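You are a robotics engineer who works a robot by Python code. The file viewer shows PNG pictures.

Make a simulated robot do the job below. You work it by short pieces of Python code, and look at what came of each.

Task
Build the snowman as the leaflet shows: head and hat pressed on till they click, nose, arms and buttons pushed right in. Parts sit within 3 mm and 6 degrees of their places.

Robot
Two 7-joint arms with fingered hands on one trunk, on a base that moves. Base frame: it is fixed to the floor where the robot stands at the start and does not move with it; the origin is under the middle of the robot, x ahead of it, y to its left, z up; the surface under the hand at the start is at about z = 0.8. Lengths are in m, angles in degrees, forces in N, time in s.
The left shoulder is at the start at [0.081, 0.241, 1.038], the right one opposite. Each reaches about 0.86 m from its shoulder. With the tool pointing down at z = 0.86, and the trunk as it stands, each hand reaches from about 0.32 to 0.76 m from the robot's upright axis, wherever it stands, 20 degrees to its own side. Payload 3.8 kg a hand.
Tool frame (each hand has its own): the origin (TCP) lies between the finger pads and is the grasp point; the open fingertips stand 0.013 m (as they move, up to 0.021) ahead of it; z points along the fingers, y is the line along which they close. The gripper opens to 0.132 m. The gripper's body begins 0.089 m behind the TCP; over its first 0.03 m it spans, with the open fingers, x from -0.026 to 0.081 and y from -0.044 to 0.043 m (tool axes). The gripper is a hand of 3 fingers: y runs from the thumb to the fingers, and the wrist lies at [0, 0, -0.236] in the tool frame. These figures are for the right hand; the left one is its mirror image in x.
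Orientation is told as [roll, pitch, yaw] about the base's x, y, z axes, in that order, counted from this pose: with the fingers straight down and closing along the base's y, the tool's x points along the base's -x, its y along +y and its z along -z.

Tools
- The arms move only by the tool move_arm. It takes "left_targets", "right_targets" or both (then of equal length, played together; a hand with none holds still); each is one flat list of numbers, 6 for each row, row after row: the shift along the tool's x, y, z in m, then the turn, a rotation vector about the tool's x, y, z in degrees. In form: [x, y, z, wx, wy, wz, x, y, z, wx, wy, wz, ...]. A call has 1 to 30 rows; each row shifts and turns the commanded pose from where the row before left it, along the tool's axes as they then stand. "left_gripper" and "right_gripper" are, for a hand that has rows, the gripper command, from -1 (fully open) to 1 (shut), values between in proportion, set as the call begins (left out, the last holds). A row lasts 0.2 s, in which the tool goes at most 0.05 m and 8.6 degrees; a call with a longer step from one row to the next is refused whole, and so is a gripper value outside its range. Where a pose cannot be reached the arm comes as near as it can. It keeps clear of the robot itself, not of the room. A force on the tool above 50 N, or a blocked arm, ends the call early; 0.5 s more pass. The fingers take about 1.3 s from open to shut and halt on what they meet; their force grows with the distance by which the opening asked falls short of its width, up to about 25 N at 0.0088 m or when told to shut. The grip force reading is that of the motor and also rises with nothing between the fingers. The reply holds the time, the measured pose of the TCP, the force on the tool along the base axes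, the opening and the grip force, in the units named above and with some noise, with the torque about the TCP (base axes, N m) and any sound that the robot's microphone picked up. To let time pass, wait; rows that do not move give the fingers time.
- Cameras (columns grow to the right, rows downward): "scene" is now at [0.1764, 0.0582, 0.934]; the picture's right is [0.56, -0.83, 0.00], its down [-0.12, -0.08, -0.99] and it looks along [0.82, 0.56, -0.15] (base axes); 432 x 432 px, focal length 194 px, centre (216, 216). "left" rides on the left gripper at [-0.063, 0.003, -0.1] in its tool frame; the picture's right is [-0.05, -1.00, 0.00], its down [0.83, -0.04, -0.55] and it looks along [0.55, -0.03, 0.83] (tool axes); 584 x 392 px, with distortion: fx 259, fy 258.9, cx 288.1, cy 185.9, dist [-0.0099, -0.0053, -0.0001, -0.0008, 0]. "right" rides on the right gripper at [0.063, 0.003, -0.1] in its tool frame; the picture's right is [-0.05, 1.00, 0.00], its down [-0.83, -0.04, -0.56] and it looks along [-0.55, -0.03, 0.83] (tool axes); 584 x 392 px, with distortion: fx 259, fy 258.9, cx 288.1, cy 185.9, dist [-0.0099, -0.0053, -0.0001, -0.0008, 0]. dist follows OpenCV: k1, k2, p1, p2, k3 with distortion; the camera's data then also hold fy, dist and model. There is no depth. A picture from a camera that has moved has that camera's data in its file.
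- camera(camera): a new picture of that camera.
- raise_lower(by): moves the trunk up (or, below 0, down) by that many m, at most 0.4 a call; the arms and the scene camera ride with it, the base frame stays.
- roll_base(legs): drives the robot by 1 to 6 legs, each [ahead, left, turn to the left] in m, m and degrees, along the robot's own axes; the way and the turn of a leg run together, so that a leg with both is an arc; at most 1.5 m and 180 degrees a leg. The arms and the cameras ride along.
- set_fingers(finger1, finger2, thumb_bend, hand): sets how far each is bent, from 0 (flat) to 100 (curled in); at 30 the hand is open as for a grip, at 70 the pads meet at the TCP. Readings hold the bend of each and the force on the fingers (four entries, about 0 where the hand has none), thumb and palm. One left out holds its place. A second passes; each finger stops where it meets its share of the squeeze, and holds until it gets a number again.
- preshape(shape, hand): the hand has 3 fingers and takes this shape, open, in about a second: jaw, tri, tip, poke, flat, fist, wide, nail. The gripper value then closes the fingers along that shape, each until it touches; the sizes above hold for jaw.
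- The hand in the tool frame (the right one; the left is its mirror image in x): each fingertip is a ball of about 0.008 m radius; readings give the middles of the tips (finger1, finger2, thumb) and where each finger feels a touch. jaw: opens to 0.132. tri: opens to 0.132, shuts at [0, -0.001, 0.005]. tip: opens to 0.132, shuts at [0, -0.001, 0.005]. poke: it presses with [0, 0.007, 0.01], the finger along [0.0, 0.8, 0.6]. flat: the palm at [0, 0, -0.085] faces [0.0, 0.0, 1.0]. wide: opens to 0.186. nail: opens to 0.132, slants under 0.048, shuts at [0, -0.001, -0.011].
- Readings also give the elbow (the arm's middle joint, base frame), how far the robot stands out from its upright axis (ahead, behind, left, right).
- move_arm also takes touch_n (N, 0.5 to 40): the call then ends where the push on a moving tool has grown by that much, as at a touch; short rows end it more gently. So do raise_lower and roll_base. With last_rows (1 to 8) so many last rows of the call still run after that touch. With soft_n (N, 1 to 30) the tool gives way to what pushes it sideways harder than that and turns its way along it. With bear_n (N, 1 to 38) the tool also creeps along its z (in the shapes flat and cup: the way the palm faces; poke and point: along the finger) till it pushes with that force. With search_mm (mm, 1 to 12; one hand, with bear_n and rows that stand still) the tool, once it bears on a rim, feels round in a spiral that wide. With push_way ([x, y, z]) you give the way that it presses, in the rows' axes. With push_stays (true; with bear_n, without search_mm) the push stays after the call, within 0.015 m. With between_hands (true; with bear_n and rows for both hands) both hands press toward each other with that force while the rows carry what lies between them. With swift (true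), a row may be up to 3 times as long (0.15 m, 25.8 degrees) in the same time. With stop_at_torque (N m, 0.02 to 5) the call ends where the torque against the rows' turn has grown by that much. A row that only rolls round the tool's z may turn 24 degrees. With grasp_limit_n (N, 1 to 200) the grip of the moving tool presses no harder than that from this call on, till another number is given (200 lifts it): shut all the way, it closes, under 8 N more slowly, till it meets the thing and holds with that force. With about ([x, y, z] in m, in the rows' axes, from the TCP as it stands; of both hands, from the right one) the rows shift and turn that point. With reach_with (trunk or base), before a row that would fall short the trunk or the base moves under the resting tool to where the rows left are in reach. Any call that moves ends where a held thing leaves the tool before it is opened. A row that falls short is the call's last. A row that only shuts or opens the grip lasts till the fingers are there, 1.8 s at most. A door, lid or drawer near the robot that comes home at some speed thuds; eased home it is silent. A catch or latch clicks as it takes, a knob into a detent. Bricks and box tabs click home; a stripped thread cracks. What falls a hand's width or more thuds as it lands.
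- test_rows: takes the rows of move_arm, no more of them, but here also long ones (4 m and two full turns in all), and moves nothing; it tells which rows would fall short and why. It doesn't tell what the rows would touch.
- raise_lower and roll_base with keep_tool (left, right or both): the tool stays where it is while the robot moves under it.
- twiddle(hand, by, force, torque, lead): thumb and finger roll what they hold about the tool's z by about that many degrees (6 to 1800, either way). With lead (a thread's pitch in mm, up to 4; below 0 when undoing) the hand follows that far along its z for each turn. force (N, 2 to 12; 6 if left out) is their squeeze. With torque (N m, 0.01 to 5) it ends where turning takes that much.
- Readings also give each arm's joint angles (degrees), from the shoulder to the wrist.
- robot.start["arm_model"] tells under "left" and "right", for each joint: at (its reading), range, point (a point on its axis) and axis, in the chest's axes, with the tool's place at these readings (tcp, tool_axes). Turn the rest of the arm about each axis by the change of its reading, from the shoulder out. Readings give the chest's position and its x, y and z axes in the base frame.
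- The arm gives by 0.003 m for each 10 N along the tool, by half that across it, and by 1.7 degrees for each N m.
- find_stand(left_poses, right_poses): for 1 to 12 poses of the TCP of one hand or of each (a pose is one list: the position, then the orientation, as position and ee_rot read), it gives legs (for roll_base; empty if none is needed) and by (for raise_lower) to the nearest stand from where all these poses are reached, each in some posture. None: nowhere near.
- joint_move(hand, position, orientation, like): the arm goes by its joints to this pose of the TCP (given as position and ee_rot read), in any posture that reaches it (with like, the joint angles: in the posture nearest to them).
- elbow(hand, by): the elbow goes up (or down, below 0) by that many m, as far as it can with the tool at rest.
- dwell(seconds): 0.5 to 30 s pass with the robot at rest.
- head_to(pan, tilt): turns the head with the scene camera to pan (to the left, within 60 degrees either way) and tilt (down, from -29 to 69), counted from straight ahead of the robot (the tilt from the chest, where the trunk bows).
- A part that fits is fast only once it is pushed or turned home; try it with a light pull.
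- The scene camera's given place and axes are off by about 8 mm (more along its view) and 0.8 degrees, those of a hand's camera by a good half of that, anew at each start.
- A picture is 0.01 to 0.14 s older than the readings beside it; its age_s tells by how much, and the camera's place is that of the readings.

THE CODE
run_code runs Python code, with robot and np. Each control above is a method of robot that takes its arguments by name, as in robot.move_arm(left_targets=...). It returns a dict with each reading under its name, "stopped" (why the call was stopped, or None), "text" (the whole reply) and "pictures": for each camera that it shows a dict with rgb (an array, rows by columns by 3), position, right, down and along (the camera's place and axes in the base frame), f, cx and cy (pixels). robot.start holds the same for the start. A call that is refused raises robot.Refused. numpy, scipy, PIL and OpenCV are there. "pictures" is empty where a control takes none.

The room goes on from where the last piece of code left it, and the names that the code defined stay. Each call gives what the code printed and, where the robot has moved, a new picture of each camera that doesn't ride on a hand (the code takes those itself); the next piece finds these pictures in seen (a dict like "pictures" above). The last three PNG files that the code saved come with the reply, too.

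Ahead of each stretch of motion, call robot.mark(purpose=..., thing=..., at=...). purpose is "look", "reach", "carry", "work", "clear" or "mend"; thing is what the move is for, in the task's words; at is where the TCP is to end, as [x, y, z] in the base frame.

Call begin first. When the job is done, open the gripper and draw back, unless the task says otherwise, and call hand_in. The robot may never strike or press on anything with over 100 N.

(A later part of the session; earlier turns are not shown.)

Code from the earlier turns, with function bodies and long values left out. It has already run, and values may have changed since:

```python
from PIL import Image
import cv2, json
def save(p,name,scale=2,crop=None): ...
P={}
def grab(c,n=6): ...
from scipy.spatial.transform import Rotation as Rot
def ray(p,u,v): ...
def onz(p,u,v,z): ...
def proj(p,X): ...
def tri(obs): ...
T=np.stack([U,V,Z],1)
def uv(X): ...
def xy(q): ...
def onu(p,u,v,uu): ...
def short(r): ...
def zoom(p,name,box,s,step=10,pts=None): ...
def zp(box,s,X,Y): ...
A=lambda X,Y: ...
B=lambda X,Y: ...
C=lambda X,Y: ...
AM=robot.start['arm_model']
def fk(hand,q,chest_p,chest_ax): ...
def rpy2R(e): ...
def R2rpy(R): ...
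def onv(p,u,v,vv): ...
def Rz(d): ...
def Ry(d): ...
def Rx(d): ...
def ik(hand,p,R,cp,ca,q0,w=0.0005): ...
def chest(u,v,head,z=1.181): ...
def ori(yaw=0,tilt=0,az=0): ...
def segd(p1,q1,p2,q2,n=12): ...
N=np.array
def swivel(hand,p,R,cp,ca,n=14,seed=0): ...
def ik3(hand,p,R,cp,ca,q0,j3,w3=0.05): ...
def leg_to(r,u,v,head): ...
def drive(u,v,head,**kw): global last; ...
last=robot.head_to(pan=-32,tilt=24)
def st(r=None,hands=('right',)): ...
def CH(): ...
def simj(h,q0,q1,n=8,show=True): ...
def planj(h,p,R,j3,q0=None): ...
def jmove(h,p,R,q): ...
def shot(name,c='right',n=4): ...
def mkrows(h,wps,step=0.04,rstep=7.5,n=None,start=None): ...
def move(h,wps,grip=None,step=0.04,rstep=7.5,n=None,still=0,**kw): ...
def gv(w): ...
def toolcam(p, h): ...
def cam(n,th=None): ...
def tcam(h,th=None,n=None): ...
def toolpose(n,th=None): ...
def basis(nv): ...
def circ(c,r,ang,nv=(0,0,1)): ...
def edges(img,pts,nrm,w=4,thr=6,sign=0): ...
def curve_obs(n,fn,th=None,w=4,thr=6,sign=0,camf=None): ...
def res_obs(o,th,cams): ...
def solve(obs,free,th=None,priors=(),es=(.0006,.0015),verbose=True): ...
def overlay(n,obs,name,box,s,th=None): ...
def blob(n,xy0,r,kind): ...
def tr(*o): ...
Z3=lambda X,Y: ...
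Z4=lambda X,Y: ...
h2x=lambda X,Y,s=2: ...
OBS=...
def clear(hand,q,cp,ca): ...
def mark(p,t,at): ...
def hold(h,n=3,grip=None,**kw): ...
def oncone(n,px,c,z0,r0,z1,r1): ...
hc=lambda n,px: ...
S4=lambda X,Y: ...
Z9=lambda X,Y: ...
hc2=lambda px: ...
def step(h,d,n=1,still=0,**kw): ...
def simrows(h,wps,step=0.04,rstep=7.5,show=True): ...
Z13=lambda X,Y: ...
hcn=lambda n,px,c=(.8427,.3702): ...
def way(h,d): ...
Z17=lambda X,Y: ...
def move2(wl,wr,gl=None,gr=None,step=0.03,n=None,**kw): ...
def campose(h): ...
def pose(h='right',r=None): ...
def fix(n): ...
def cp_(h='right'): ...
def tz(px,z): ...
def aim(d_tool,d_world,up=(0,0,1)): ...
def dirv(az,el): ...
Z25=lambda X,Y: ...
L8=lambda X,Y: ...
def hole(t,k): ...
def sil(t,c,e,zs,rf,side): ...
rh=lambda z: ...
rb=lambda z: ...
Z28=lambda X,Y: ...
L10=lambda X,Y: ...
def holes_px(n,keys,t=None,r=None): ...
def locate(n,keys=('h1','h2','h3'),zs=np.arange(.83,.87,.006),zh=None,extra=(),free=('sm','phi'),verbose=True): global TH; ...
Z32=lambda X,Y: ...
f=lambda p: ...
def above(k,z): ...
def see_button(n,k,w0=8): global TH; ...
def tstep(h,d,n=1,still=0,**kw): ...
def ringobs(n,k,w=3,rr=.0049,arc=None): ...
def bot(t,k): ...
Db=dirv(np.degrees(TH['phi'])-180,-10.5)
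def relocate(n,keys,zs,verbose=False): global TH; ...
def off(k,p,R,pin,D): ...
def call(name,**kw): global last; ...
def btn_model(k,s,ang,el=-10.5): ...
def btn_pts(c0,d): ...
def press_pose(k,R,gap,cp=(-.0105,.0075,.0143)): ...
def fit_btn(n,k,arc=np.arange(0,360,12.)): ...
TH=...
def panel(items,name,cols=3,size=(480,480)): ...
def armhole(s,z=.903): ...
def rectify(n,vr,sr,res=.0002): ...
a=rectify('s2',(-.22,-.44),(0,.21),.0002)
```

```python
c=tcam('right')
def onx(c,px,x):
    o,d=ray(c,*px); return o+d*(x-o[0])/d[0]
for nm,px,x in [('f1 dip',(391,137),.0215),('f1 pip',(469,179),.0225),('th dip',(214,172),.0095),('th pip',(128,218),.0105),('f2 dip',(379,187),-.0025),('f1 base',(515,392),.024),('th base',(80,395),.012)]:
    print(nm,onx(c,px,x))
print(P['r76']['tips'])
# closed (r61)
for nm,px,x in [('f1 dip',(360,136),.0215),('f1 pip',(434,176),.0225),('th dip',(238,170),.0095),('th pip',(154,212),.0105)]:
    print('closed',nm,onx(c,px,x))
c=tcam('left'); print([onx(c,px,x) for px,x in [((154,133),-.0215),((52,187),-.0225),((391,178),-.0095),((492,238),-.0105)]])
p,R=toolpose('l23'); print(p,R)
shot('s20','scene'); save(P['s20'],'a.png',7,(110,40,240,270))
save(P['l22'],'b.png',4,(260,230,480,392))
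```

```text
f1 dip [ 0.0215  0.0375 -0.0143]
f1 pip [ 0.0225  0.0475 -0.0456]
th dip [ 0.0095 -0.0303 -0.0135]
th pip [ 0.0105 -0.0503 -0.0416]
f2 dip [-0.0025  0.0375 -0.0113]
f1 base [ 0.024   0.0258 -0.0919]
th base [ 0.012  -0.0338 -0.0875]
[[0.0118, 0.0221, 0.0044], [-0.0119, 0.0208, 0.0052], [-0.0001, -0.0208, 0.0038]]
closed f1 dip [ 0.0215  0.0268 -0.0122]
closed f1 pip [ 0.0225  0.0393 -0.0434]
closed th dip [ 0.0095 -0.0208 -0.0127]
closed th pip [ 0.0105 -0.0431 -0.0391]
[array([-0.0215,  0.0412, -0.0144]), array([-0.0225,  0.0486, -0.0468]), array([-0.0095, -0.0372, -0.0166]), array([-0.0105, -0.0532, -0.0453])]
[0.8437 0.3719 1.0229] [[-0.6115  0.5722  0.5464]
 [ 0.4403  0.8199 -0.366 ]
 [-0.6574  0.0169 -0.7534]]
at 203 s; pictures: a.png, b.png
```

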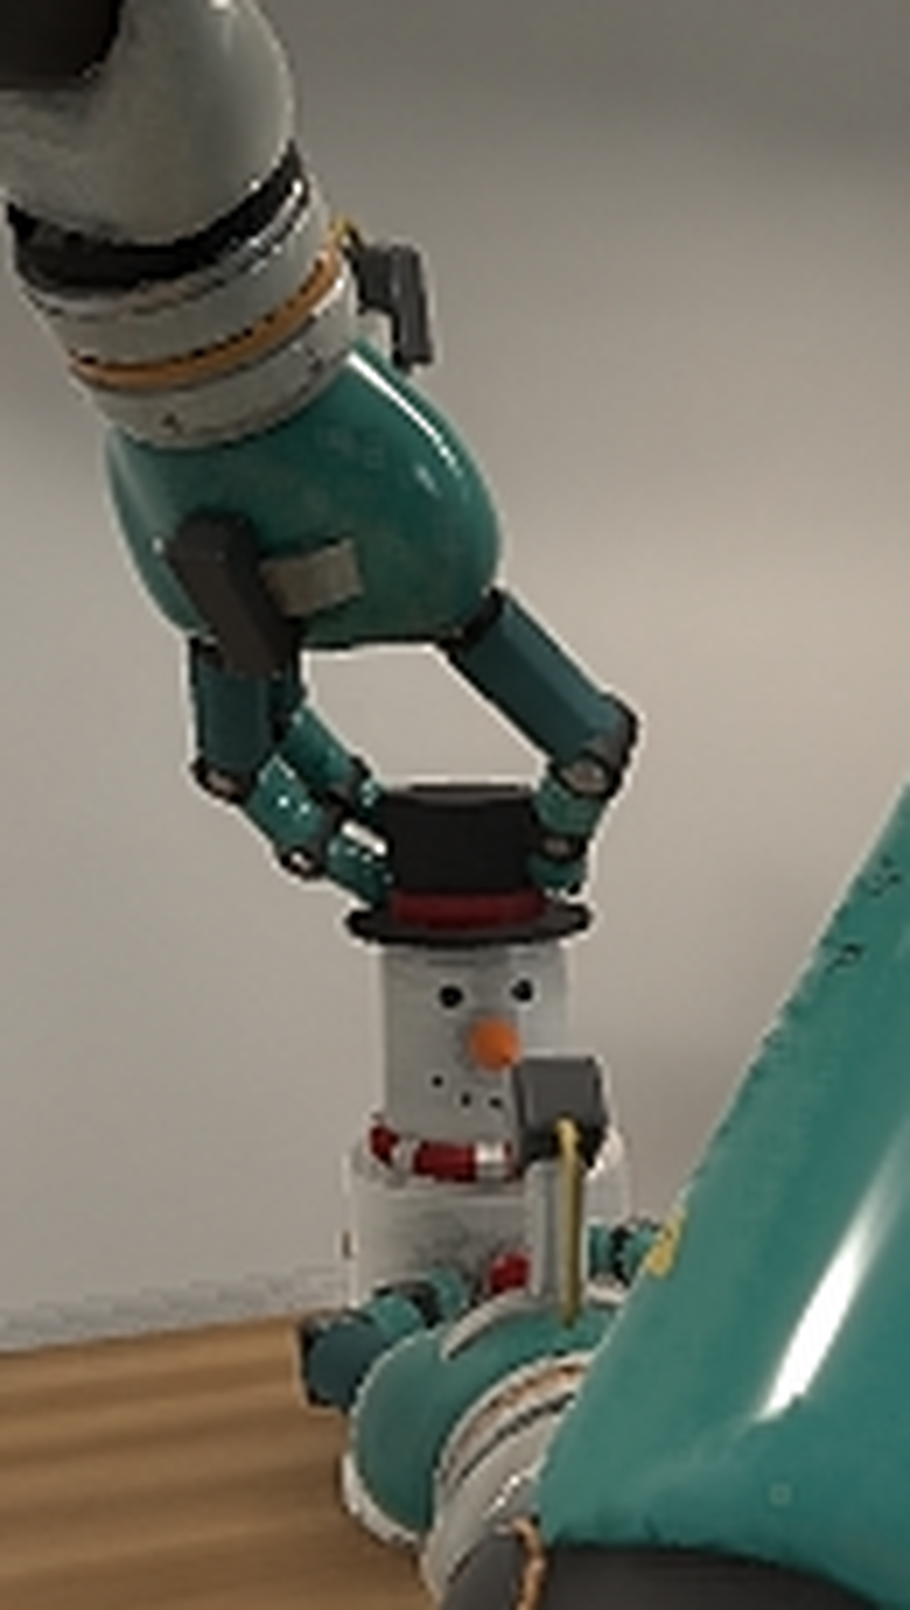

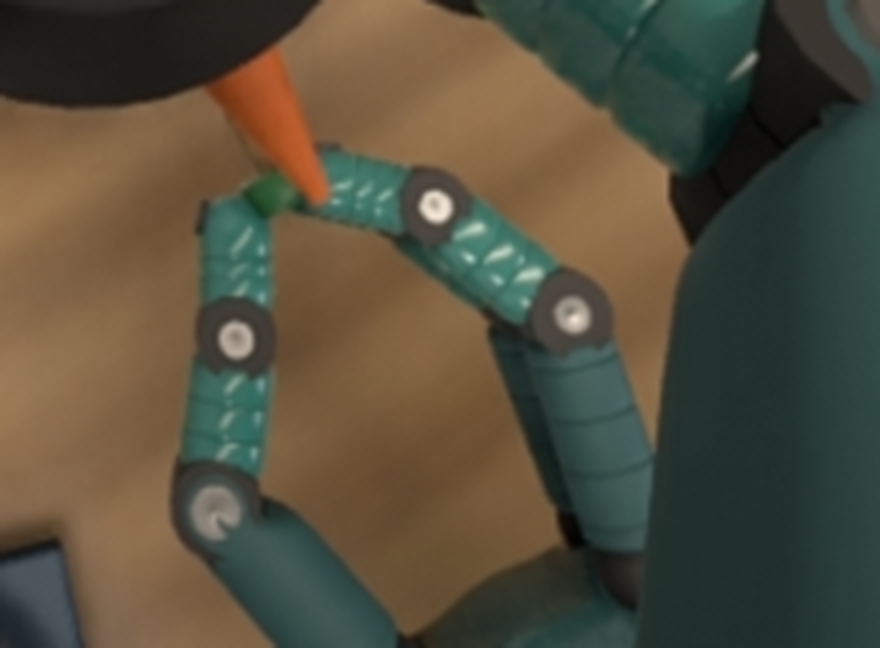

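```python
def hsph(w,h='right'):
    yt=w/2+.008; S=[]
    def chain(pts):
        for a,b in zip(pts[:-1],pts[1:]):
            for t in (0,.33,.67): S.append(N(a)*(1-t)+N(b)*t)
        S.append(N(pts[-1]))
    for x in (.012,-.012):
        chain([(x,yt,.005,.009),(x,yt+.016,-.013,.012),(x,min(.039+.7*(yt-.0106),.052),-.045,.0135),(x,.027,-.092,.012)])
    chain([(0,-yt,.004,.009),(0,-yt-.011,-.013,.012),(0,-min(.043+.6*(yt-.0106),.056),-.041,.0135),(0,-.034,-.088,.012)])
    S+=[N(s) for s in [(0,.018,-.115,.03),(0,-.018,-.115,.03),(0,0,-.115,.03),(0,0,-.15,.037),(0,0,-.19,.037),(0,0,-.236,.043),(-.036,0,-.10,.012),(-.036,0,-.115,.012),(-.036,0,-.13,.012),(.068,.003,-.106,.019),(.05,0,-.13,.013),(.06,0,-.15,.012)]]
    S=N(S)
    if h=='left': S[:,0]*=-1
    return S
def world_s(S,p,Rt): return np.c_[p+S[:,:3]@Rt.T,S[:,3]]
def d_seg(W,a,b,r):
    a,b=N(a,float),N(b,float); t=np.clip((W[:,:3]-a)@(b-a)/((b-a)@(b-a)),0,1); return (np.linalg.norm(W[:,:3]-a-t[:,None]*(b-a),axis=1)-W[:,3]-r).min()
def d_cyl(W,c,r,z0,z1):
    dr=np.linalg.norm(W[:,:2]-c[:2],axis=1)-r; dz=np.maximum(z0-W[:,2],W[:,2]-z1)
    return (np.where((dr>0)&(dz>0),np.hypot(dr,dz),np.maximum(dr,dz))-W[:,3]).min()
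def d_sm(W):
    c=TH['sm']; f=N([np.cos(TH['phi']),np.sin(TH['phi']),0])
    return min(d_cyl(W,c,.053,.8,.86),d_cyl(W,c,.050,.86,.89),d_cyl(W,c,.048,.89,.925),d_cyl(W,c,.040,.925,.937),d_cyl(W,c,.033,.93,1.0),d_cyl(W,c,.039,.998,1.004),d_cyl(W,c,.026,1.0,1.038),
               d_seg(W,c+f*.03+[0,0,.97],c+f*.066+[0,0,.976],.006),d_seg(W,c+f*.052+[0,0,.835],c+f*.048+[0,0,.9],.012))
TW={'near':N([.709,-.090,0]),'far':N([.7993,-.1048,0])}
def d_tw(W,k): c=TW[k]; return min(d_seg(W,c+[0,0,.82],c+[0,0,.899],.004),d_seg(W,c+[0,-.014,.892],c+[0,.014,.892],.006))
def d_leaf(W):
    o=N([.41,.006,.80]); up=N([.149,0,.266]); L=np.linalg.norm(up); up/=L
    d=W[:,:3]-o; s=np.clip(d@up,0,L); v=np.clip(d[:,1],-.42,0); return (np.linalg.norm(d-s[:,None]*up-v[:,None]*N([0,1,0]),axis=1)-W[:,3]-.004).min()
def arm_s(h,q,cp,ca):
    pts=uv(fk(h,q,cp,ca)[2]); S=[]
    for a,b,r in [(pts[2],pts[3],.05),(pts[3],pts[4],.05),(pts[4],pts[5],.045)]:
        for t in np.linspace(0,1,6): S.append(np.r_[a*(1-t)+b*t,r])
    return N(S)
def d_ss(A,B): return (np.linalg.norm(A[:,None,:3]-B[None,:,:3],axis=2)-A[:,None,3]-B[None,:,3]).min()
def left_s():
    p,R=pose('left',last); return np.r_[world_s(hsph(last['left_grip_width'],'left'),uv(p),T.T@R),arm_s('left',N(last['left_joint angles'],float),*CH())]
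def Rpick(az,t):   # table frame; camera up, stick along the tool's xz plane
    z=dirv(az,-t); x=dirv(az,90-t); return np.stack([x,np.cross(z,x),z],1)
def armdir(s,el=30): return dirv(np.degrees(TH['phi'])-s*90+180,-el)
def Rins(s,Rp,flip,el=30):
    a=armdir(s,el); n=np.cross(a,[0,0,1.]); n/=np.linalg.norm(n); n*=np.sign(n[0])*(-1 if flip else 1)
    A=np.stack([a,n,np.cross(a,n)],1); B=np.stack([[0,0,-1.],[1,0,0],np.cross([0,0,-1.],[1,0,0])],1); return A@B.T@Rp
print(armdir(1),armdir(-1))
ZG=.856
def best_q(p,Rt,cp,ca,extra,q0=(90,70,-110,100,60,-70,-120)):
    out=[]
    for j3 in (-135,-120,-105,-90,-75,-60,-45):
        q,e,ea=ik3('right',xy(p),T@Rt,cp,ca,N(q0,float),j3)
        if e<.002 and ea<1:
            A=arm_s('right',q,cp,ca); lo,hi=N(AM['right']['range']).T
            m=min((q-lo).min(),(hi-q).min())
            cl=min(d_leaf(A),d_seg(A,*OBS['gun']),d_seg(A,*OBS['shelf']),(A[:,2]-A[:,3]).min()-.8,extra(A))
            out.append((min(cl,.06)+min(m,12)*.003,round(cl,3),round(m),q.round(0)))
    return max(out,key=lambda o:o[0])[1:] if out else None
cp,ca=CH(); LS=left_s()
for k in ('near','far'):
  for t in (15,25,35):
    for az in (-135,-120,-105,-90,-75,-60,-45,-30,-15):
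        Rt=Rpick(az,t); p=TW[k]+[0,0,ZG]-Rt[:,2]*.005; W=world_s(hsph(.024),p,Rt)
        o='far' if k=='near' else 'near'
        print(k,t,az,'pad %.3f tw %.3f leaf %.3f'%((W[:,2]-W[:,3]).min()-.82,d_tw(W,o),d_leaf(W)),best_q(p,Rt,cp,ca,lambda A:9))
```

```text
[-0.0214 -0.8658 -0.5   ] [ 0.0214  0.8658 -0.5   ]
near 15 -135 pad 0.015 tw 0.010 leaf 0.196 None
near 15 -120 pad 0.015 tw 0.019 leaf 0.189 (np.float64(0.073), 12, array([  75.,   41., -135.,   29.,   94.,  -99., -134.]))
near 15 -105 pad 0.015 tw 0.031 leaf 0.176 (np.float64(0.073), 12, array([  83.,   51., -135.,   62.,   80.,  -93., -119.]))
near 15 -90 pad 0.015 tw 0.046 leaf 0.162 (np.float64(0.061), 12, array([  85.,   58., -135.,   81.,   63.,  -92., -111.]))
near 15 -75 pad 0.015 tw 0.058 leaf 0.142 (np.float64(0.03), 12, array([  85.,   64., -135.,   95.,   45.,  -92., -107.]))
near 15 -60 pad 0.015 tw 0.065 leaf 0.099 (np.float64(-0.007), 12, array([  82.,   72., -135.,  105.,   25.,  -92., -107.]))
near 15 -45 pad 0.015 tw 0.069 leaf 0.044 (np.float64(-0.027), 27, array([  32.,   86.,  -75.,  111.,   -9.,  -88., -133.]))
near 15 -30 pad 0.015 tw 0.074 leaf -0.013 (np.float64(-0.04), 12, array([  72.,   87., -135.,  111.,  -19.,  -82., -110.]))
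near 15 -15 pad 0.015 tw 0.080 leaf -0.040 (np.float64(-0.043), 37, array([  -6.,   92.,  -45.,  107.,  -44.,  -57., -123.]))
near 25 -135 pad 0.016 tw 0.005 leaf 0.193 None
near 25 -120 pad 0.016 tw 0.015 leaf 0.183 (np.float64(0.079), 12, array([  82.,   50., -135.,   46.,   97.,  -92., -128.]))
near 25 -105 pad 0.016 tw 0.027 leaf 0.171 (np.float64(0.078), 12, array([  88.,   57., -135.,   69.,   82.,  -87., -119.]))
near 25 -90 pad 0.016 tw 0.042 leaf 0.155 (np.float64(0.061), 12, array([  90.,   64., -135.,   86.,   65.,  -84., -114.]))
near 25 -75 pad 0.016 tw 0.056 leaf 0.130 (np.float64(0.031), 12, array([  90.,   71., -135.,   99.,   47.,  -84., -112.]))
near 25 -60 pad 0.016 tw 0.065 leaf 0.081 (np.float64(-0.005), 12, array([  87.,   78., -135.,  108.,   27.,  -82., -113.]))
near 25 -45 pad 0.016 tw 0.069 leaf 0.029 (np.float64(-0.024), 12, array([  83.,   86., -135.,  114.,    6.,  -77., -116.]))
near 25 -30 pad 0.016 tw 0.074 leaf -0.024 (np.float64(-0.036), 29, array([   3.,   94.,  -45.,  115.,  -13.,  -62., -140.]))
near 25 -15 pad 0.016 tw 0.078 leaf -0.047 (np.float64(-0.048), 12, array([  74.,  100., -135.,  111.,  -37.,  -56., -110.]))
near 35 -135 pad 0.017 tw 0.005 leaf 0.183 (np.float64(0.068), 12, array([  77.,   46., -135.,   21.,  114.,  -97., -138.]))
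near 35 -120 pad 0.017 tw 0.013 leaf 0.173 (np.float64(0.083), 12, array([  88.,   57., -135.,   56.,   99.,  -85., -126.]))
near 35 -105 pad 0.017 tw 0.023 leaf 0.161 (np.float64(0.08), 12, array([  92.,   64., -135.,   75.,   84.,  -80., -121.]))
near 35 -90 pad 0.017 tw 0.038 leaf 0.148 (np.float64(0.062), 12, array([  94.,   70., -135.,   89.,   67.,  -77., -118.]))
near 35 -75 pad 0.017 tw 0.053 leaf 0.107 (np.float64(0.03), 12, array([  94.,   77., -135.,  101.,   50.,  -75., -118.]))
near 35 -60 pad 0.017 tw 0.063 leaf 0.063 (np.float64(-0.008), 12, array([  92.,   85., -135.,  110.,   32.,  -72., -121.]))
near 35 -45 pad 0.017 tw 0.069 leaf 0.015 (np.float64(-0.029), 23, array([  14.,   93.,  -45.,  114.,   14.,  -70., -149.]))
near 35 -30 pad 0.017 tw 0.074 leaf -0.030 (np.float64(-0.032), 27, array([   6.,  100.,  -45.,  115.,    2.,  -53., -145.]))
near 35 -15 pad 0.017 tw 0.076 leaf -0.047 (np.float64(-0.048), 12, array([  82.,  105., -135.,  111.,  -27.,  -40., -121.]))
far 15 -135 pad 0.015 tw 0.060 leaf 0.275 None
far 15 -120 pad 0.015 tw 0.051 leaf 0.267 None
far 15 -105 pad 0.015 tw 0.043 leaf 0.255 None
far 15 -90 pad 0.015 tw 0.029 leaf 0.241 (np.float64(0.073), 12, array([  80.,   47., -135.,   49.,   70.,  -82., -130.]))
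far 15 -75 pad 0.015 tw 0.017 leaf 0.209 (np.float64(0.059), 12, array([  84.,   56., -135.,   71.,   51.,  -80., -120.]))
far 15 -60 pad 0.015 tw 0.008 leaf 0.155 (np.float64(0.024), 12, array([  83.,   65., -135.,   85.,   31.,  -79., -115.]))
far 15 -45 pad 0.015 tw -0.005 leaf 0.101 (np.float64(-0.015), 12, array([  81.,   73., -135.,   93.,   10.,  -75., -113.]))
far 15 -30 pad 0.015 tw -0.016 leaf 0.059 (np.float64(-0.035), 27, array([  67.,   84., -120.,   95.,  -15.,  -67., -116.]))
far 15 -15 pad 0.015 tw -0.014 leaf 0.039 (np.float64(-0.033), 52, array([  41.,   90.,  -90.,   92.,  -39.,  -52., -114.]))
far 25 -135 pad 0.016 tw 0.057 leaf 0.272 None
far 25 -120 pad 0.016 tw 0.049 leaf 0.262 None
far 25 -105 pad 0.016 tw 0.040 leaf 0.250 (np.float64(0.096), 9, array([  69.,   38.,  -90.,   11.,   51.,  -88., -154.]))
far 25 -90 pad 0.016 tw 0.027 leaf 0.235 (np.float64(0.083), 12, array([  85.,   53., -135.,   56.,   74.,  -76., -132.]))
far 25 -75 pad 0.016 tw 0.017 leaf 0.189 (np.float64(0.064), 12, array([  88.,   62., -135.,   75.,   55.,  -73., -124.]))
far 25 -60 pad 0.016 tw 0.009 leaf 0.138 (np.float64(0.033), 12, array([  88.,   70., -135.,   88.,   35.,  -69., -121.]))
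far 25 -45 pad 0.016 tw -0.001 leaf 0.088 (np.float64(-0.006), 12, array([  86.,   78., -135.,   95.,   15.,  -64., -120.]))
far 25 -30 pad 0.016 tw -0.014 leaf 0.050 (np.float64(-0.037), 19, array([  16.,   85.,  -45.,   97.,   -5.,  -52., -153.]))
far 25 -15 pad 0.016 tw -0.015 leaf 0.031 (np.float64(-0.034), 12, array([  79.,   90., -135.,   94.,  -32.,  -46., -106.]))
far 35 -135 pad 0.017 tw 0.054 leaf 0.266 None
far 35 -120 pad 0.017 tw 0.047 leaf 0.256 None
far 35 -105 pad 0.017 tw 0.037 leaf 0.244 (np.float64(0.086), 12, array([  81.,   47., -135.,   31.,   98.,  -78., -147.]))
far 35 -90 pad 0.017 tw 0.026 leaf 0.218 (np.float64(0.086), 12, array([  89.,   58., -135.,   60.,   79.,  -70., -136.]))
far 35 -75 pad 0.017 tw 0.018 leaf 0.171 (np.float64(0.07), 12, array([  92.,   67., -135.,   77.,   61.,  -65., -131.]))
far 35 -60 pad 0.017 tw 0.008 leaf 0.123 (np.float64(0.041), 12, array([  92.,   75., -135.,   88.,   42.,  -60., -130.]))
far 35 -45 pad 0.017 tw -0.004 leaf 0.079 (np.float64(0.005), 12, array([  91.,   83., -135.,   95.,   24.,  -53., -130.]))
far 35 -30 pad 0.017 tw -0.010 leaf 0.049 (np.float64(-0.018), 12, array([  88.,   89., -135.,   97.,    4.,  -42., -128.]))
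far 35 -15 pad 0.017 tw -0.007 leaf 0.031 (np.float64(-0.04), 12, array([  85.,   94., -135.,   94.,  -22.,  -30., -117.]))
at 203 s; pictures: none, as the robot has not moved
```

```python
ZH=.8935
def ins_pose(s,Rp,flip,zg,el=30):
    Ri=Rins(s,Rp,flip,el); return armhole(s,ZH)-armdir(s,el)*(zg-.828)-Ri[:,2]*.005,Ri
HEAD=N([[.42,.49,1.08,.12]])
for s,flip,azs in [(-1,False,(-50,-60,-70,-80,-90)),(1,True,(-135,-120,-105,-90))]:
  for t in (15,25,35,45):
    for az in azs:
        p,Ri=ins_pose(s,Rpick(az,t),flip,.858); W=world_s(hsph(.02),p,Ri)
        b=best_q(p,Ri,cp,ca,(lambda A:min(d_ss(A,HEAD),d_sm(A),d_ss(A,LS) if s<0 else 9)),q0=(90,50,-110,100,60,-70,-120))
        print(s,t,az,'z',Ri[:,2].round(2),'sm %.3f left %.3f'%(d_sm(W),d_ss(W,LS)),b)
```

```text
-1 15 -50 z [ 0.62 -0.16 -0.77] sm 0.005 left 0.002 (np.float64(0.028), 12, array([ 116.,   49., -135.,  101.,   57.,  -48.,  -87.]))
-1 15 -60 z [ 0.48 -0.21 -0.85] sm -0.002 left -0.020 (np.float64(-0.004), 12, array([ 117.,   47., -135.,   93.,   79.,  -46., -102.]))
-1 15 -70 z [ 0.32 -0.24 -0.92] sm -0.008 left -0.039 (np.float64(-0.024), 27, array([ 109.,   50., -120.,   83.,   89.,  -59., -117.]))
-1 15 -80 z [ 0.16 -0.26 -0.95] sm -0.014 left -0.028 (np.float64(-0.025), 42, array([ 100.,   48., -105.,   71.,   93.,  -73., -127.]))
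-1 15 -90 z [-0.01 -0.26 -0.97] sm -0.027 left -0.031 (np.float64(-0.034), 27, array([  92.,   42.,  -90.,   55.,   92.,  -88., -135.]))
-1 25 -50 z [ 0.58  0.   -0.81] sm 0.009 left 0.011 (np.float64(0.052), 12, array([ 116.,   56., -135.,  102.,   56.,  -36.,  -92.]))
-1 25 -60 z [ 0.45 -0.04 -0.89] sm 0.011 left -0.004 (np.float64(0.029), 12, array([ 117.,   53., -135.,   95.,   82.,  -36., -110.]))
-1 25 -70 z [ 0.31 -0.07 -0.95] sm -0.001 left -0.013 (np.float64(0.017), 42, array([ 100.,   59., -105.,   86.,   86.,  -59., -125.]))
-1 25 -80 z [ 0.16 -0.08 -0.98] sm -0.008 left -0.016 (np.float64(0.009), 40, array([  91.,   55.,  -90.,   74.,   90.,  -73., -132.]))
-1 25 -90 z [-0.   -0.09 -1.  ] sm -0.011 left -0.006 (np.float64(0.005), 28, array([  85.,   48.,  -75.,   59.,   88.,  -87., -137.]))
-1 35 -50 z [ 0.53  0.17 -0.83] sm 0.011 left 0.026 (np.float64(0.072), 12, array([ 115.,   62., -135.,  101.,   61.,  -24., -103.]))
-1 35 -60 z [ 0.41  0.13 -0.9 ] sm 0.013 left 0.015 (np.float64(0.06), 12, array([ 116.,   59., -135.,   94.,   93.,  -27., -125.]))
-1 35 -70 z [ 0.28  0.1  -0.95] sm 0.011 left 0.003 (np.float64(0.054), 38, array([  89.,   64.,  -90.,   86.,   88.,  -58., -134.]))
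-1 35 -80 z [ 0.14  0.09 -0.99] sm 0.004 left 0.002 (np.float64(0.049), 34, array([  82.,   59.,  -75.,   75.,   89.,  -72., -138.]))
-1 35 -90 z [ 0.    0.09 -1.  ] sm 0.002 left 0.008 (np.float64(0.046), 28, array([  77.,   51.,  -60.,   62.,   86.,  -87., -141.]))
-1 45 -50 z [ 0.46  0.33 -0.82] sm 0.013 left 0.044 (np.float64(0.093), 12, array([ 113.,   66., -135.,   97.,   88.,  -12., -134.]))
-1 45 -60 z [ 0.36  0.3  -0.88] sm 0.013 left 0.033 (np.float64(0.084), 12, array([ 113.,   63., -135.,   91.,  120.,  -20., -156.]))
-1 45 -70 z [ 0.25  0.27 -0.93] sm 0.012 left 0.024 (np.float64(0.081), 18, array([ 105.,   64., -120.,   84.,  120.,  -36., -154.]))
-1 45 -80 z [ 0.13  0.26 -0.96] sm 0.010 left 0.021 (np.float64(0.083), 15, array([ 105.,   60., -120.,   74.,  131.,  -46., -157.]))
-1 45 -90 z [ 0.01  0.26 -0.97] sm 0.008 left 0.025 (np.float64(0.088), 14, array([ 103.,   55., -120.,   63.,  140.,  -56., -158.]))
1 15 -135 z [ 0.69  0.1  -0.72] sm -0.005 left 0.012 None
1 15 -120 z [ 0.49  0.18 -0.85] sm -0.006 left -0.031 None
1 15 -105 z [ 0.26  0.24 -0.94] sm -0.014 left -0.042 (np.float64(0.058), 57, array([  92.,   47.,  -90.,   74.,  -87.,   55., -113.]))
1 15 -90 z [ 0.01  0.26 -0.97] sm -0.027 left -0.045 (np.float64(0.058), 34, array([  87.,   38.,  -75.,   51.,  -79.,   74., -138.]))
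1 25 -135 z [ 0.64 -0.06 -0.77] sm -0.003 left 0.004 None
1 25 -120 z [ 0.45  0.02 -0.89] sm -0.001 left -0.049 None
1 25 -105 z [ 0.24  0.07 -0.97] sm -0.008 left -0.053 (np.float64(0.072), 27, array([ 110.,   36., -120.,   68.,  -65.,   49., -115.]))
1 25 -90 z [ 0.    0.09 -1.  ] sm -0.011 left -0.039 (np.float64(0.069), 12, array([ 109.,   25., -135.,   43.,  -27.,   63., -149.]))
1 35 -135 z [ 0.57 -0.22 -0.79] sm -0.001 left 0.013 None
1 35 -120 z [ 0.41 -0.15 -0.9 ] sm 0.001 left -0.025 None
1 35 -105 z [ 0.21 -0.11 -0.97] sm 0.005 left -0.028 (np.float64(0.09), 27, array([ 109.,   29., -120.,   58.,  -66.,   61., -114.]))
1 35 -90 z [-0.   -0.09 -1.  ] sm 0.002 left -0.027 (np.float64(0.084), 12, array([ 106.,   17., -135.,   30.,  -34.,   74., -146.]))
1 45 -135 z [ 0.49 -0.37 -0.79] sm 0.000 left 0.027 None
1 45 -120 z [ 0.35 -0.31 -0.88] sm 0.002 left 0.009 None
1 45 -105 z [ 0.18 -0.28 -0.95] sm 0.005 left -0.000 (np.float64(0.086), 12, array([ 111.,   16., -135.,   44.,  -51.,   68., -120.]))
1 45 -90 z [-0.01 -0.26 -0.97] sm 0.008 left -0.018 None
at 203 s; pictures: none, as the robot has not moved
```

```python
def stretch(n,box,s,name,g=2.2,pts=None):
    q=dict(P[n]); q['rgb']=np.clip(255*(P[n]['rgb']/255.*g)**.8,0,255).astype(np.uint8); zoom(q,name,box,s,step=10 if s>4 else 20,pts=pts)
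im=Image.new('RGB',(1400,1280))
for i,n in enumerate(['r69','r70','r71','r72']):
    stretch(n,(0,0,280,64),5,'t.png',1.8); im.paste(Image.open('t.png'),(0,320*i))
im.save('a.png')
im=Image.new('RGB',(1500,900))
stretch('s18',(325,190,385,250),12,'t.png',2); im.paste(Image.open('t.png'),(0,0))
stretch('r13',(50,35,135,150),7,'t.png',1.8); im.paste(Image.open('t.png'),(750,0))
im.save('b.png')
```

```text
at 203 s; pictures: a.png, t.png, b.png
```

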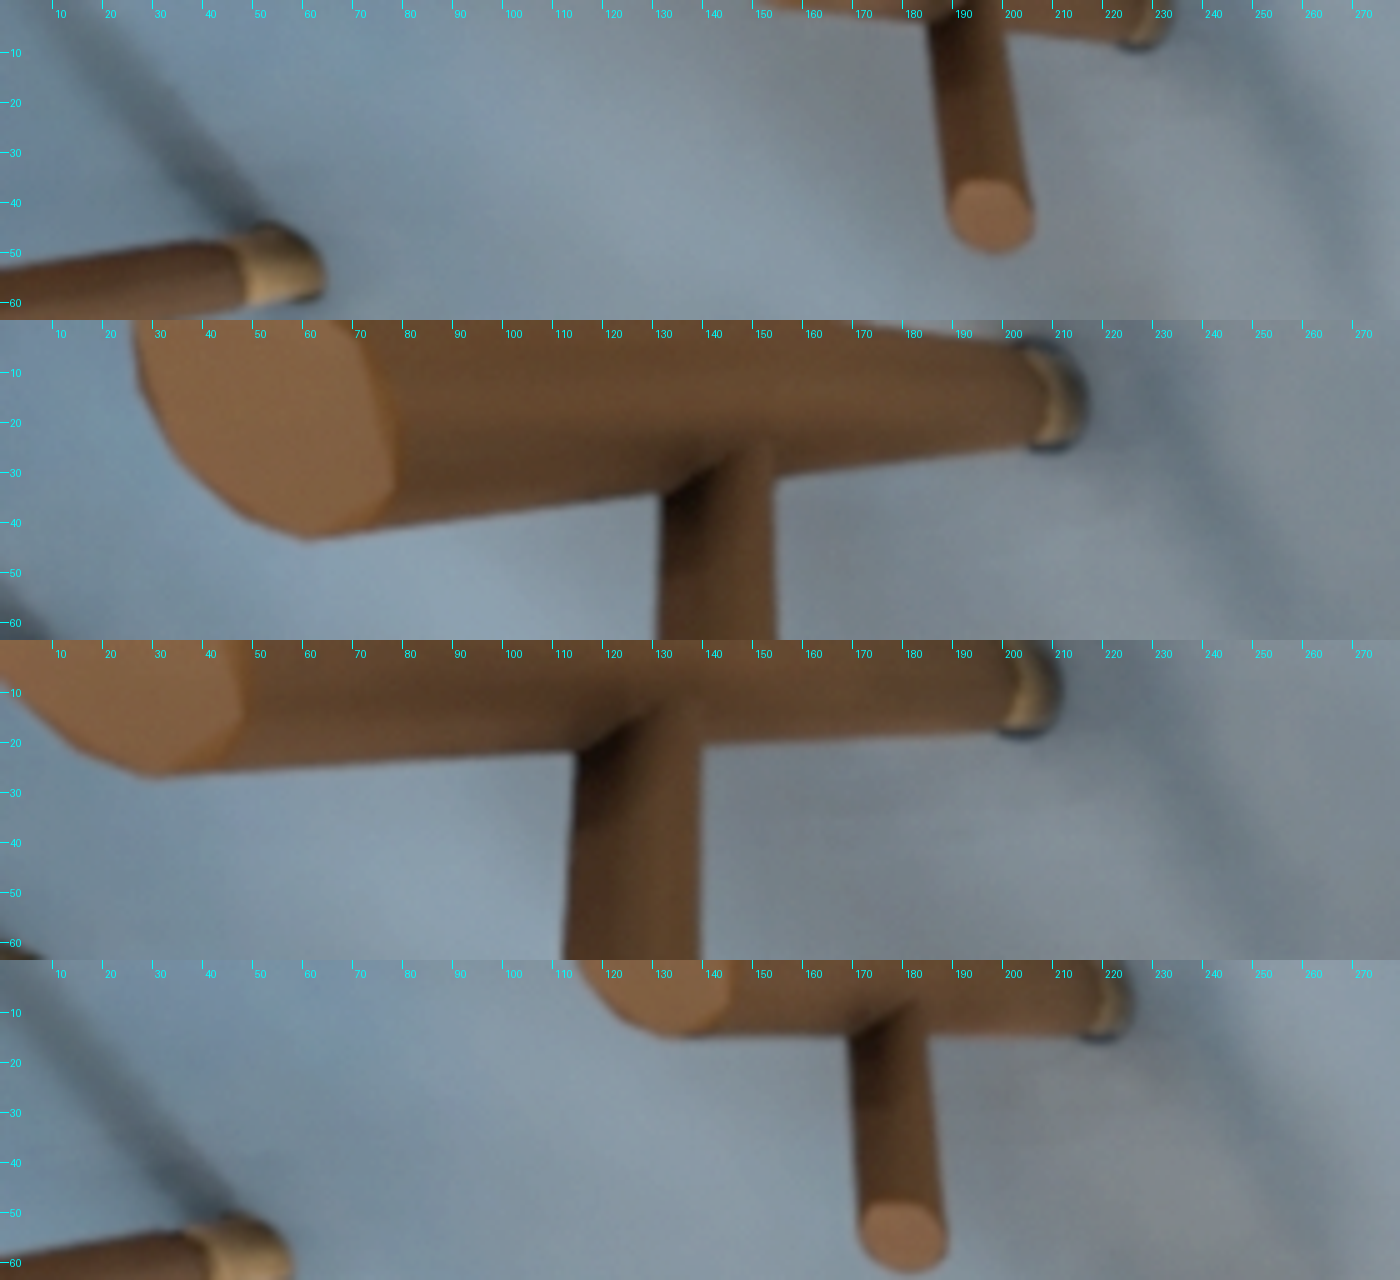

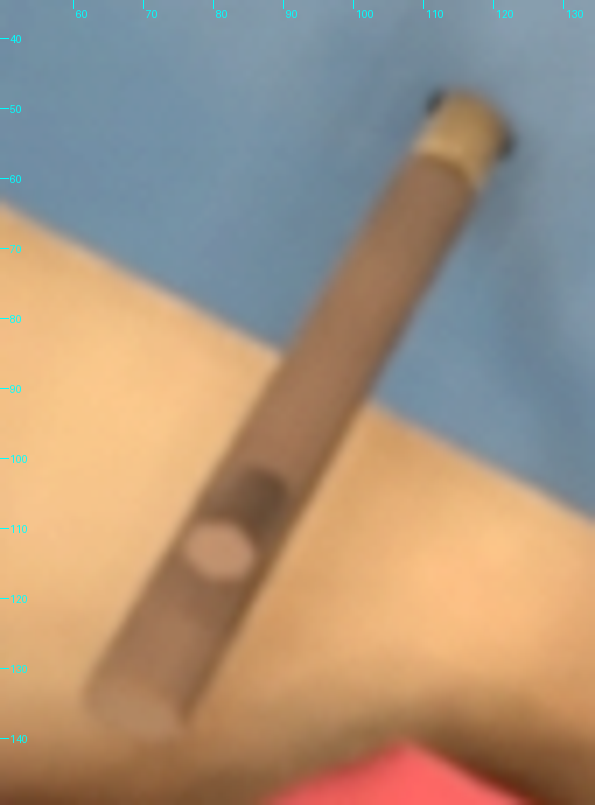

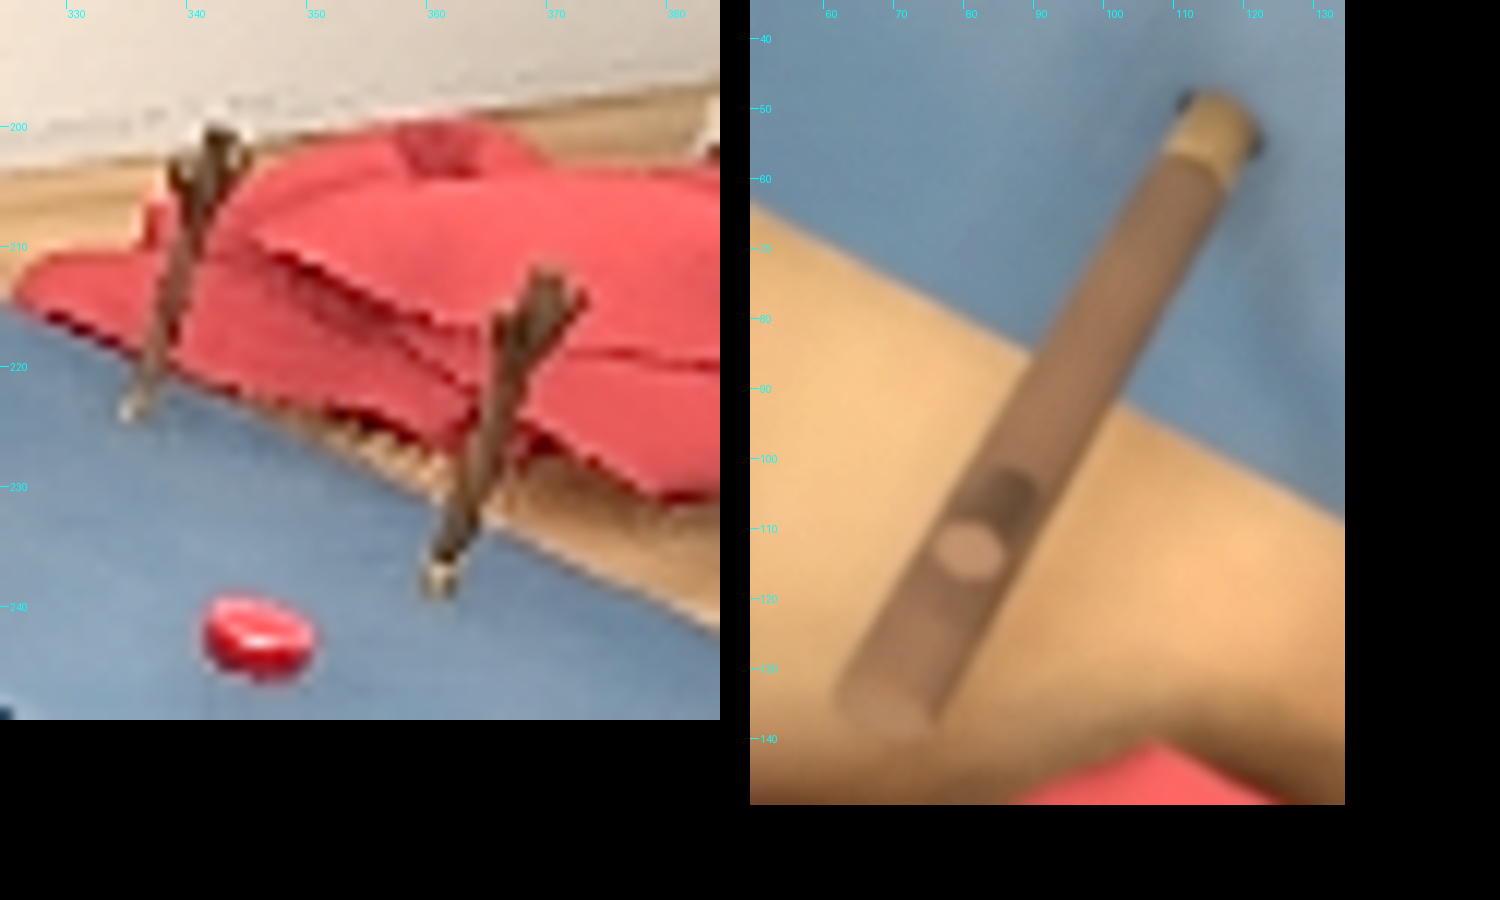

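```python
tip,e=tr(('r69',(198,42.5)),('r72',(180,55.5)),('r13',(80.8,113.2))); print('side tip',tip,e)
top,e=tr(('r70',(52,18)),('r13',(68.5,136)),('r72',(130,0))); print('top',top,e)
for n,px in [('r13',(116.5,52.5)),('r70',(208,14.5)),('r72',(218.5,8)),('r71',(202.5,9)),('r69',(55,52)),('r72',(48,59)),('r13',(213.5,129))]: print(n,onz(cam(n),*px,.82))
def onv(n,px,v): o,d=ray(cam(n),*px); return o+d*(v-o[1])/d[1]
print('bound',onv('r13',(113.3,58.5),-.0865),'junc low',onv('r13',(86,101.5),-.0865), 'crotch',tr(('r70',(140,28)),('r72',(175,10.5))))
print('far bound',[ (lambda o,d:o+d*((.7993-.003-o[0])/d[0]))(*ray(cam(n),*px)) for n,px in [('r69',(48,53)),('r72',(40,60))]])
```

```text
side tip [ 0.7099 -0.0791  0.8891] [0.0002, 0.0002, 0.0002]
top [ 0.7103 -0.0925  0.8976] [0.0016, 0.001, 0.0007]
r13 [ 0.7098 -0.0898  0.82  ]
r70 [ 0.709  -0.0928  0.82  ]
r72 [ 0.7093 -0.0913  0.82  ]
r71 [ 0.7094 -0.0919  0.82  ]
r69 [ 0.8008 -0.1068  0.82  ]
r72 [ 0.8006 -0.1065  0.82  ]
r13 [ 0.7999 -0.1052  0.82  ]
bound [ 0.71   -0.0865  0.8306] junc low [ 0.709  -0.0865  0.8743] crotch (array([ 0.7072, -0.0893,  0.8835]), [0.0005, 0.0005])
far bound [array([ 0.7963, -0.1057,  0.8302]), array([ 0.7963, -0.1057,  0.8299])]
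at 203 s; pictures: none, as the robot has not moved
```

```python
TW={'near':N([.7095,-.0915,0]),'far':N([.8005,-.1062,0])}
ZS=.8295
def ins_pose(s,Rp,flip,zg,el=30):
    Ri=Rins(s,Rp,flip,el); return armhole(s,ZH)-armdir(s,el)*(zg-ZS)-Ri[:,2]*.005,Ri
NAMES=['f1']*10+['f2']*10+['th']*10+['palm']*3+['wrist']*3+['housing']*3+['cam']*3
def worst(W,fn):
    d=[fn(W[i:i+1]) for i in range(len(W))]; o=np.argsort(d); return [(NAMES[i]+str(i%10),round(float(d[i]),4)) for i in o[:3]]
for t in (25,30):
    for az in (-130,-120,-112):
        p,Ri=ins_pose(1,Rpick(az,t),True,.869)
        print(t,az,worst(world_s(hsph(.005),p,Ri),d_sm),worst(world_s(hsph(.022),p,Ri),d_sm))
        qs=swivel('right',xy(p),T@Ri,cp,ca,n=10)
        for q in qs[:5]:
            A=arm_s('right',q,cp,ca); print('    ',q.round(0),'head %.3f sm %.3f'%(d_ss(A,HEAD),d_sm(A)),uv(fk('right',q,cp,ca)[2][3]).round(2))
```

```text
25 -130 [('f22', 0.007), ('f21', 0.008), ('f23', 0.0092)] [('f21', 0.0067), ('f22', 0.0079), ('f20', 0.0086)]
     [ 78.  38. -69.  86.  44. -81.  99.] head 0.121 sm 0.105 [0.6  0.18 1.13]
     [ 52. -14.  10.  85. -28. -91.  35.] head -0.002 sm 0.111 [0.46 0.37 0.96]
     [ 55.  16. -25.  85.   8. -97.  67.] head 0.093 sm 0.099 [0.54 0.24 0.99]
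     [  99.   41. -100.   87. -120.   64.  -67.] head 0.123 sm 0.111 [0.61 0.2  1.23]
     [  95.   41.  -95.   87. -122.   67.  -69.] head 0.123 sm 0.111 [0.61 0.19 1.21]
25 -120 [('f22', 0.0077), ('f21', 0.0089), ('f23', 0.0094)] [('f21', 0.0083), ('f22', 0.0087), ('f28', 0.0096)]
     [ 81.  40. -69.  81.  57. -77.  88.] head 0.141 sm 0.093 [0.6  0.18 1.15]
     [ 58. -14.  19.  80. -26. -96.  27.] head -0.015 sm 0.095 [0.48 0.38 0.99]
     [ 61.  21. -29.  80.  25. -97.  66.] head 0.105 sm 0.088 [0.56 0.23 1.03]
     [  95.   42.  -91.   81. -110.   64.  -85.] head 0.147 sm 0.095 [0.61 0.19 1.21]
     [ 100.   41. -101.   81. -105.   59.  -83.] head 0.148 sm 0.095 [0.61 0.2  1.24]
25 -112 [('housing6', 0.0076), ('f22', 0.0087), ('f28', 0.0087)] [('housing6', 0.0076), ('f28', 0.0083), ('f22', 0.01)]
     [ 83.  39. -70.  74.  67. -76.  78.] head 0.140 sm 0.085 [0.61 0.19 1.16]
     [ 69. -20.  40.  74. -38. -96.  14.] head -0.057 sm 0.085 [0.49 0.41 1.03]
     [ 66.  24. -31.  73.  36. -96.  62.] head 0.108 sm 0.076 [0.58 0.22 1.05]
     [ 102.   40. -103.   74.  -90.   57.  -98.] head 0.146 sm 0.085 [0.61 0.21 1.25]
     [ 97.  41. -94.  74. -97.  62. -98.] head 0.146 sm 0.085 [0.61 0.2  1.22]
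30 -130 [('f22', 0.0083), ('f21', 0.0085), ('f20', 0.0106)] [('f21', 0.0074), ('f20', 0.0086), ('f22', 0.0093)]
     [ 82.  36. -72.  82.  47. -84. 100.] head 0.123 sm 0.109 [0.6  0.2  1.14]
     [ 57. -23.  22.  81. -43. -87.  31.] head -0.046 sm 0.118 [0.45 0.41 0.99]
     [  59.   15.  -28.   81.    9. -100.   70.] head 0.089 sm 0.100 [0.55 0.25 1.01]
     [  97.   37.  -96.   82. -118.   71.  -71.] head 0.125 sm 0.115 [0.61 0.22 1.21]
     [ 101.   37. -102.   82. -115.   67.  -68.] head 0.125 sm 0.117 [0.61 0.22 1.23]
30 -120 [('f22', 0.009), ('f21', 0.0094), ('f20', 0.0112)] [('f21', 0.0088), ('f22', 0.0101), ('f20', 0.0101)]
     [ 85.  37. -74.  76.  60. -80.  89.] head 0.134 sm 0.098 [0.61 0.2  1.16]
     [ 65. -22.  33.  75. -43. -92.  22.] head -0.061 sm 0.103 [0.47 0.42 1.02]
     [  64.   19.  -29.   75.   22. -100.   66.] head 0.094 sm 0.092 [0.57 0.24 1.03]
     [  98.   38.  -95.   76. -106.   67.  -85.] head 0.139 sm 0.103 [0.61 0.22 1.22]
     [ 102.   37. -102.   76. -102.   63.  -84.] head 0.139 sm 0.103 [0.61 0.22 1.24]
30 -112 [('f22', 0.0099), ('f21', 0.0104), ('f20', 0.0118)] [('f21', 0.0105), ('f22', 0.0112), ('f20', 0.0115)]
     [ 87.  36. -75.  70.  70. -78.  78.] head 0.133 sm 0.091 [0.61 0.21 1.17]
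     [  67.  -15.   28.   69.  -32. -100.   22.] head -0.032 sm 0.094 [0.5  0.39 1.03]
     [  67.   20.  -29.   69.   30. -100.   60.] head 0.094 sm 0.080 [0.58 0.25 1.05]
     [ 105.   36. -107.   70.  -86.   60.  -99.] head 0.138 sm 0.094 [0.6  0.24 1.25]
     [ 99.  37. -96.  70. -95.  66. -99.] head 0.137 sm 0.094 [0.61 0.22 1.22]
at 203 s; pictures: none, as the robot has not moved
```

```python
def simpath(h,wps,w,fns,step=.04,rstep=7.5,n=None,start=None,q=None,every=2,extra=None):
    rows=mkrows(h,wps,step,rstep,n,start); p,R=start or pose(h); q=N(last[h+'_joint angles'],float) if q is None else N(q,float); cp,ca=CH()
    mins={k:9 for k in fns}; lo,hi=N(AM[h]['range']).T; out=[]
    for i,r in enumerate(rows):
        p=p+R@r[:3]; R=R@Rot.from_rotvec(np.radians(r[3:])).as_matrix()
        q,e,ea=ik(h,p,R,cp,ca,q,w=0.002); S=hsph(w,h)
        if extra is not None: S=np.r_[S,extra]
        W=np.r_[world_s(S,uv(p),T.T@R),arm_s(h,q,cp,ca)]; out.append(W)
        d={k:f(W) for k,f in fns.items()}
        for k in d: mins[k]=min(mins[k],d[k])
        if i%every==every-1 or i==len(rows)-1: print(' ',i,uv(p).round(3),q.round(0),'e%.0f'%(e*1000),' '.join('%s %.3f'%kv for kv in d.items()))
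    print('min',{k:round(float(v),3) for k,v in mins.items()},len(rows),'rows'); return (p,R),q,out
ENV=dict(sm=d_sm,leaf=d_leaf,gun=lambda W:d_seg(W,*OBS['gun']),shelf=lambda W:d_seg(W,*OBS['shelf']),pad=lambda W:(W[:,2]-W[:,3]).min()-.82,head=lambda W:d_ss(W,HEAD))
AZ1,T1,ZG1=-118,27,.869
Rp1=Rpick(AZ1,T1); g1=TW['near']+[0,0,ZG1]-Rp1[:,2]*.005
p=uv(pose('right')[0])
wr=[(p-Db*.035+N([0,-.003,.003]),None),([.725,.26,.925],T@Rpick(-25,18)),([.725,.11,.925],T@Rpick(-72,25)),(g1-Rp1[:,2]*.085,T@Rpick(-108,27)),(g1-Rp1[:,2]*.05,T@Rp1)]
s1,q1,WR=simpath('right',wr,.03,dict(ENV,near=lambda W:d_tw(W,'near'),far=lambda W:d_tw(W,'far')))
simpath('right',[(g1,T@Rp1)],.03,dict(ENV,near=lambda W:d_tw(W,'near'),far=lambda W:d_tw(W,'far')),step=.007,start=s1,q=q1,every=1)
pl,Rl=pose('left',last); pl=uv(pl); Rl=T.T@Rl
def Rleft(az,t):
    z=dirv(az,-t); x=-dirv(az,90-t); return np.stack([x,np.cross(z,x),z],1)
print(Rl,Rleft(-34,49))
wl=[(pl-Rl[:,2]*.05+N([0,0,.012]),None),([.745,.50,1.07],T@Rleft(-38,32)),([.675,.595,1.0],T@Rleft(-45,10))]
s2,q2,WL=simpath('left',wl,.08,ENV)
```

```text
  1 [0.738 0.339 0.916] [  93.   38. -123.  120.   13. -111. -124.] e0 sm 0.032 leaf 0.172 gun 0.105 shelf 0.185 pad 0.072 head 0.014 near 0.355 far 0.386
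  3 [0.725 0.261 0.925] [  92.   48. -119.  125.   22. -113. -121.] e0 sm 0.070 leaf 0.141 gun 0.094 shelf 0.182 pad 0.083 head 0.022 near 0.293 far 0.322
  5 [0.721 0.211 0.925] [  90.   52. -114.  123.   32. -115. -118.] e0 sm 0.093 leaf 0.124 gun 0.105 shelf 0.186 pad 0.083 head 0.039 near 0.250 far 0.281
  7 [0.721 0.168 0.925] [  89.   55. -110.  117.   43. -115. -116.] e0 sm 0.114 leaf 0.113 gun 0.126 shelf 0.190 pad 0.083 head 0.069 near 0.213 far 0.244
  9 [0.724 0.125 0.925] [  87.   58. -106.  109.   51. -114. -116.] e0 sm 0.101 leaf 0.103 gun 0.153 shelf 0.194 pad 0.083 head 0.118 near 0.174 far 0.209
  11 [0.733 0.074 0.924] [  86.   61. -104.   97.   58. -112. -118.] e0 sm 0.073 leaf 0.092 gun 0.181 shelf 0.197 pad 0.082 head 0.178 near 0.129 far 0.159
  13 [0.749 0.018 0.918] [  83.   60. -102.   79.   63. -110. -123.] e0 sm 0.074 leaf 0.081 gun 0.181 shelf 0.194 pad 0.076 head 0.177 near 0.081 far 0.096
  15 [ 0.744 -0.029  0.907] [  79.   58. -101.   61.   68. -109. -127.] e0 sm 0.117 leaf 0.067 gun 0.166 shelf 0.201 pad 0.065 head 0.174 near 0.039 far 0.050
  16 [ 0.733 -0.048  0.894] [  76.   56. -100.   52.   70. -108. -128.] e0 sm 0.146 leaf 0.057 gun 0.154 shelf 0.213 pad 0.052 head 0.171 near 0.018 far 0.032
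min {'sm': 0.029, 'leaf': 0.057, 'gun': 0.094, 'shelf': 0.182, 'pad': 0.052, 'head': 0.014, 'near': 0.018, 'far': 0.032} 17 rows
  0 [ 0.73  -0.053  0.891] [  76.   57. -100.   52.   70. -108. -128.] e0 sm 0.151 leaf 0.053 gun 0.153 shelf 0.216 pad 0.049 head 0.172 near 0.013 far 0.029
  1 [ 0.727 -0.058  0.888] [  76.   57. -100.   52.   70. -107. -128.] e0 sm 0.156 leaf 0.050 gun 0.152 shelf 0.218 pad 0.046 head 0.173 near 0.008 far 0.025
  2 [ 0.725 -0.063  0.885] [  75.   58. -100.   53.   70. -107. -128.] e0 sm 0.162 leaf 0.047 gun 0.152 shelf 0.220 pad 0.043 head 0.174 near 0.004 far 0.022
  3 [ 0.722 -0.068  0.883] [  75.   58. -100.   53.   70. -106. -128.] e0 sm 0.167 leaf 0.044 gun 0.151 shelf 0.222 pad 0.041 head 0.175 near 0.002 far 0.019
  4 [ 0.719 -0.073  0.88 ] [  74.   59. -100.   53.   70. -106. -128.] e0 sm 0.172 leaf 0.040 gun 0.150 shelf 0.224 pad 0.038 head 0.175 near 0.002 far 0.015
  5 [ 0.717 -0.078  0.877] [  74.   59. -100.   54.   70. -105. -128.] e0 sm 0.176 leaf 0.037 gun 0.150 shelf 0.226 pad 0.035 head 0.176 near 0.004 far 0.013
  6 [ 0.714 -0.083  0.874] [  73.   60. -100.   54.   70. -105. -128.] e0 sm 0.180 leaf 0.034 gun 0.149 shelf 0.229 pad 0.032 head 0.177 near 0.007 far 0.011
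  7 [ 0.712 -0.088  0.871] [  73.   60. -101.   54.   70. -104. -128.] e0 sm 0.185 leaf 0.031 gun 0.148 shelf 0.231 pad 0.029 head 0.178 near 0.010 far 0.011
min {'sm': 0.151, 'leaf': 0.031, 'gun': 0.148, 'shelf': 0.216, 'pad': 0.029, 'head': 0.172, 'near': 0.002, 'far': 0.011} 8 rows
[[-0.6127  0.5689  0.5486]
 [ 0.4387  0.8222 -0.3627]
 [-0.6574  0.0184 -0.7533]] [[-0.6257  0.5592  0.5439]
 [ 0.422   0.829  -0.3669]
 [-0.6561  0.     -0.7547]]
  1 [0.81  0.396 1.073] [109.  25. -84.  75. -98.  46. -56.] e0 sm 0.038 leaf 0.389 gun 0.332 shelf 0.097 pad 0.232 head 0.109
  3 [0.769 0.459 1.071] [ 101.   42.  -82.   99. -117.   39.  -42.] e0 sm 0.083 leaf 0.429 gun 0.330 shelf 0.141 pad 0.230 head 0.090
  5 [0.73  0.521 1.065] [  88.   56.  -76.  115. -135.   32.  -37.] e0 sm 0.145 leaf 0.477 gun 0.341 shelf 0.176 pad 0.223 head 0.076
  7 [0.693 0.572 1.027] [  62.   64.  -64.  120. -155.   17.  -37.] e0 sm 0.192 leaf 0.523 gun 0.349 shelf 0.247 pad 0.185 head 0.082
  8 [0.675 0.595 1.   ] [  48.   64.  -57.  118. -161.    6.  -40.] e0 sm 0.218 leaf 0.547 gun 0.357 shelf 0.290 pad 0.150 head 0.088
min {'sm': 0.022, 'leaf': 0.387, 'gun': 0.327, 'shelf': 0.086, 'pad': 0.15, 'head': 0.076} 9 rows
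at 203 s; pictures: none, as the robot has not moved
```

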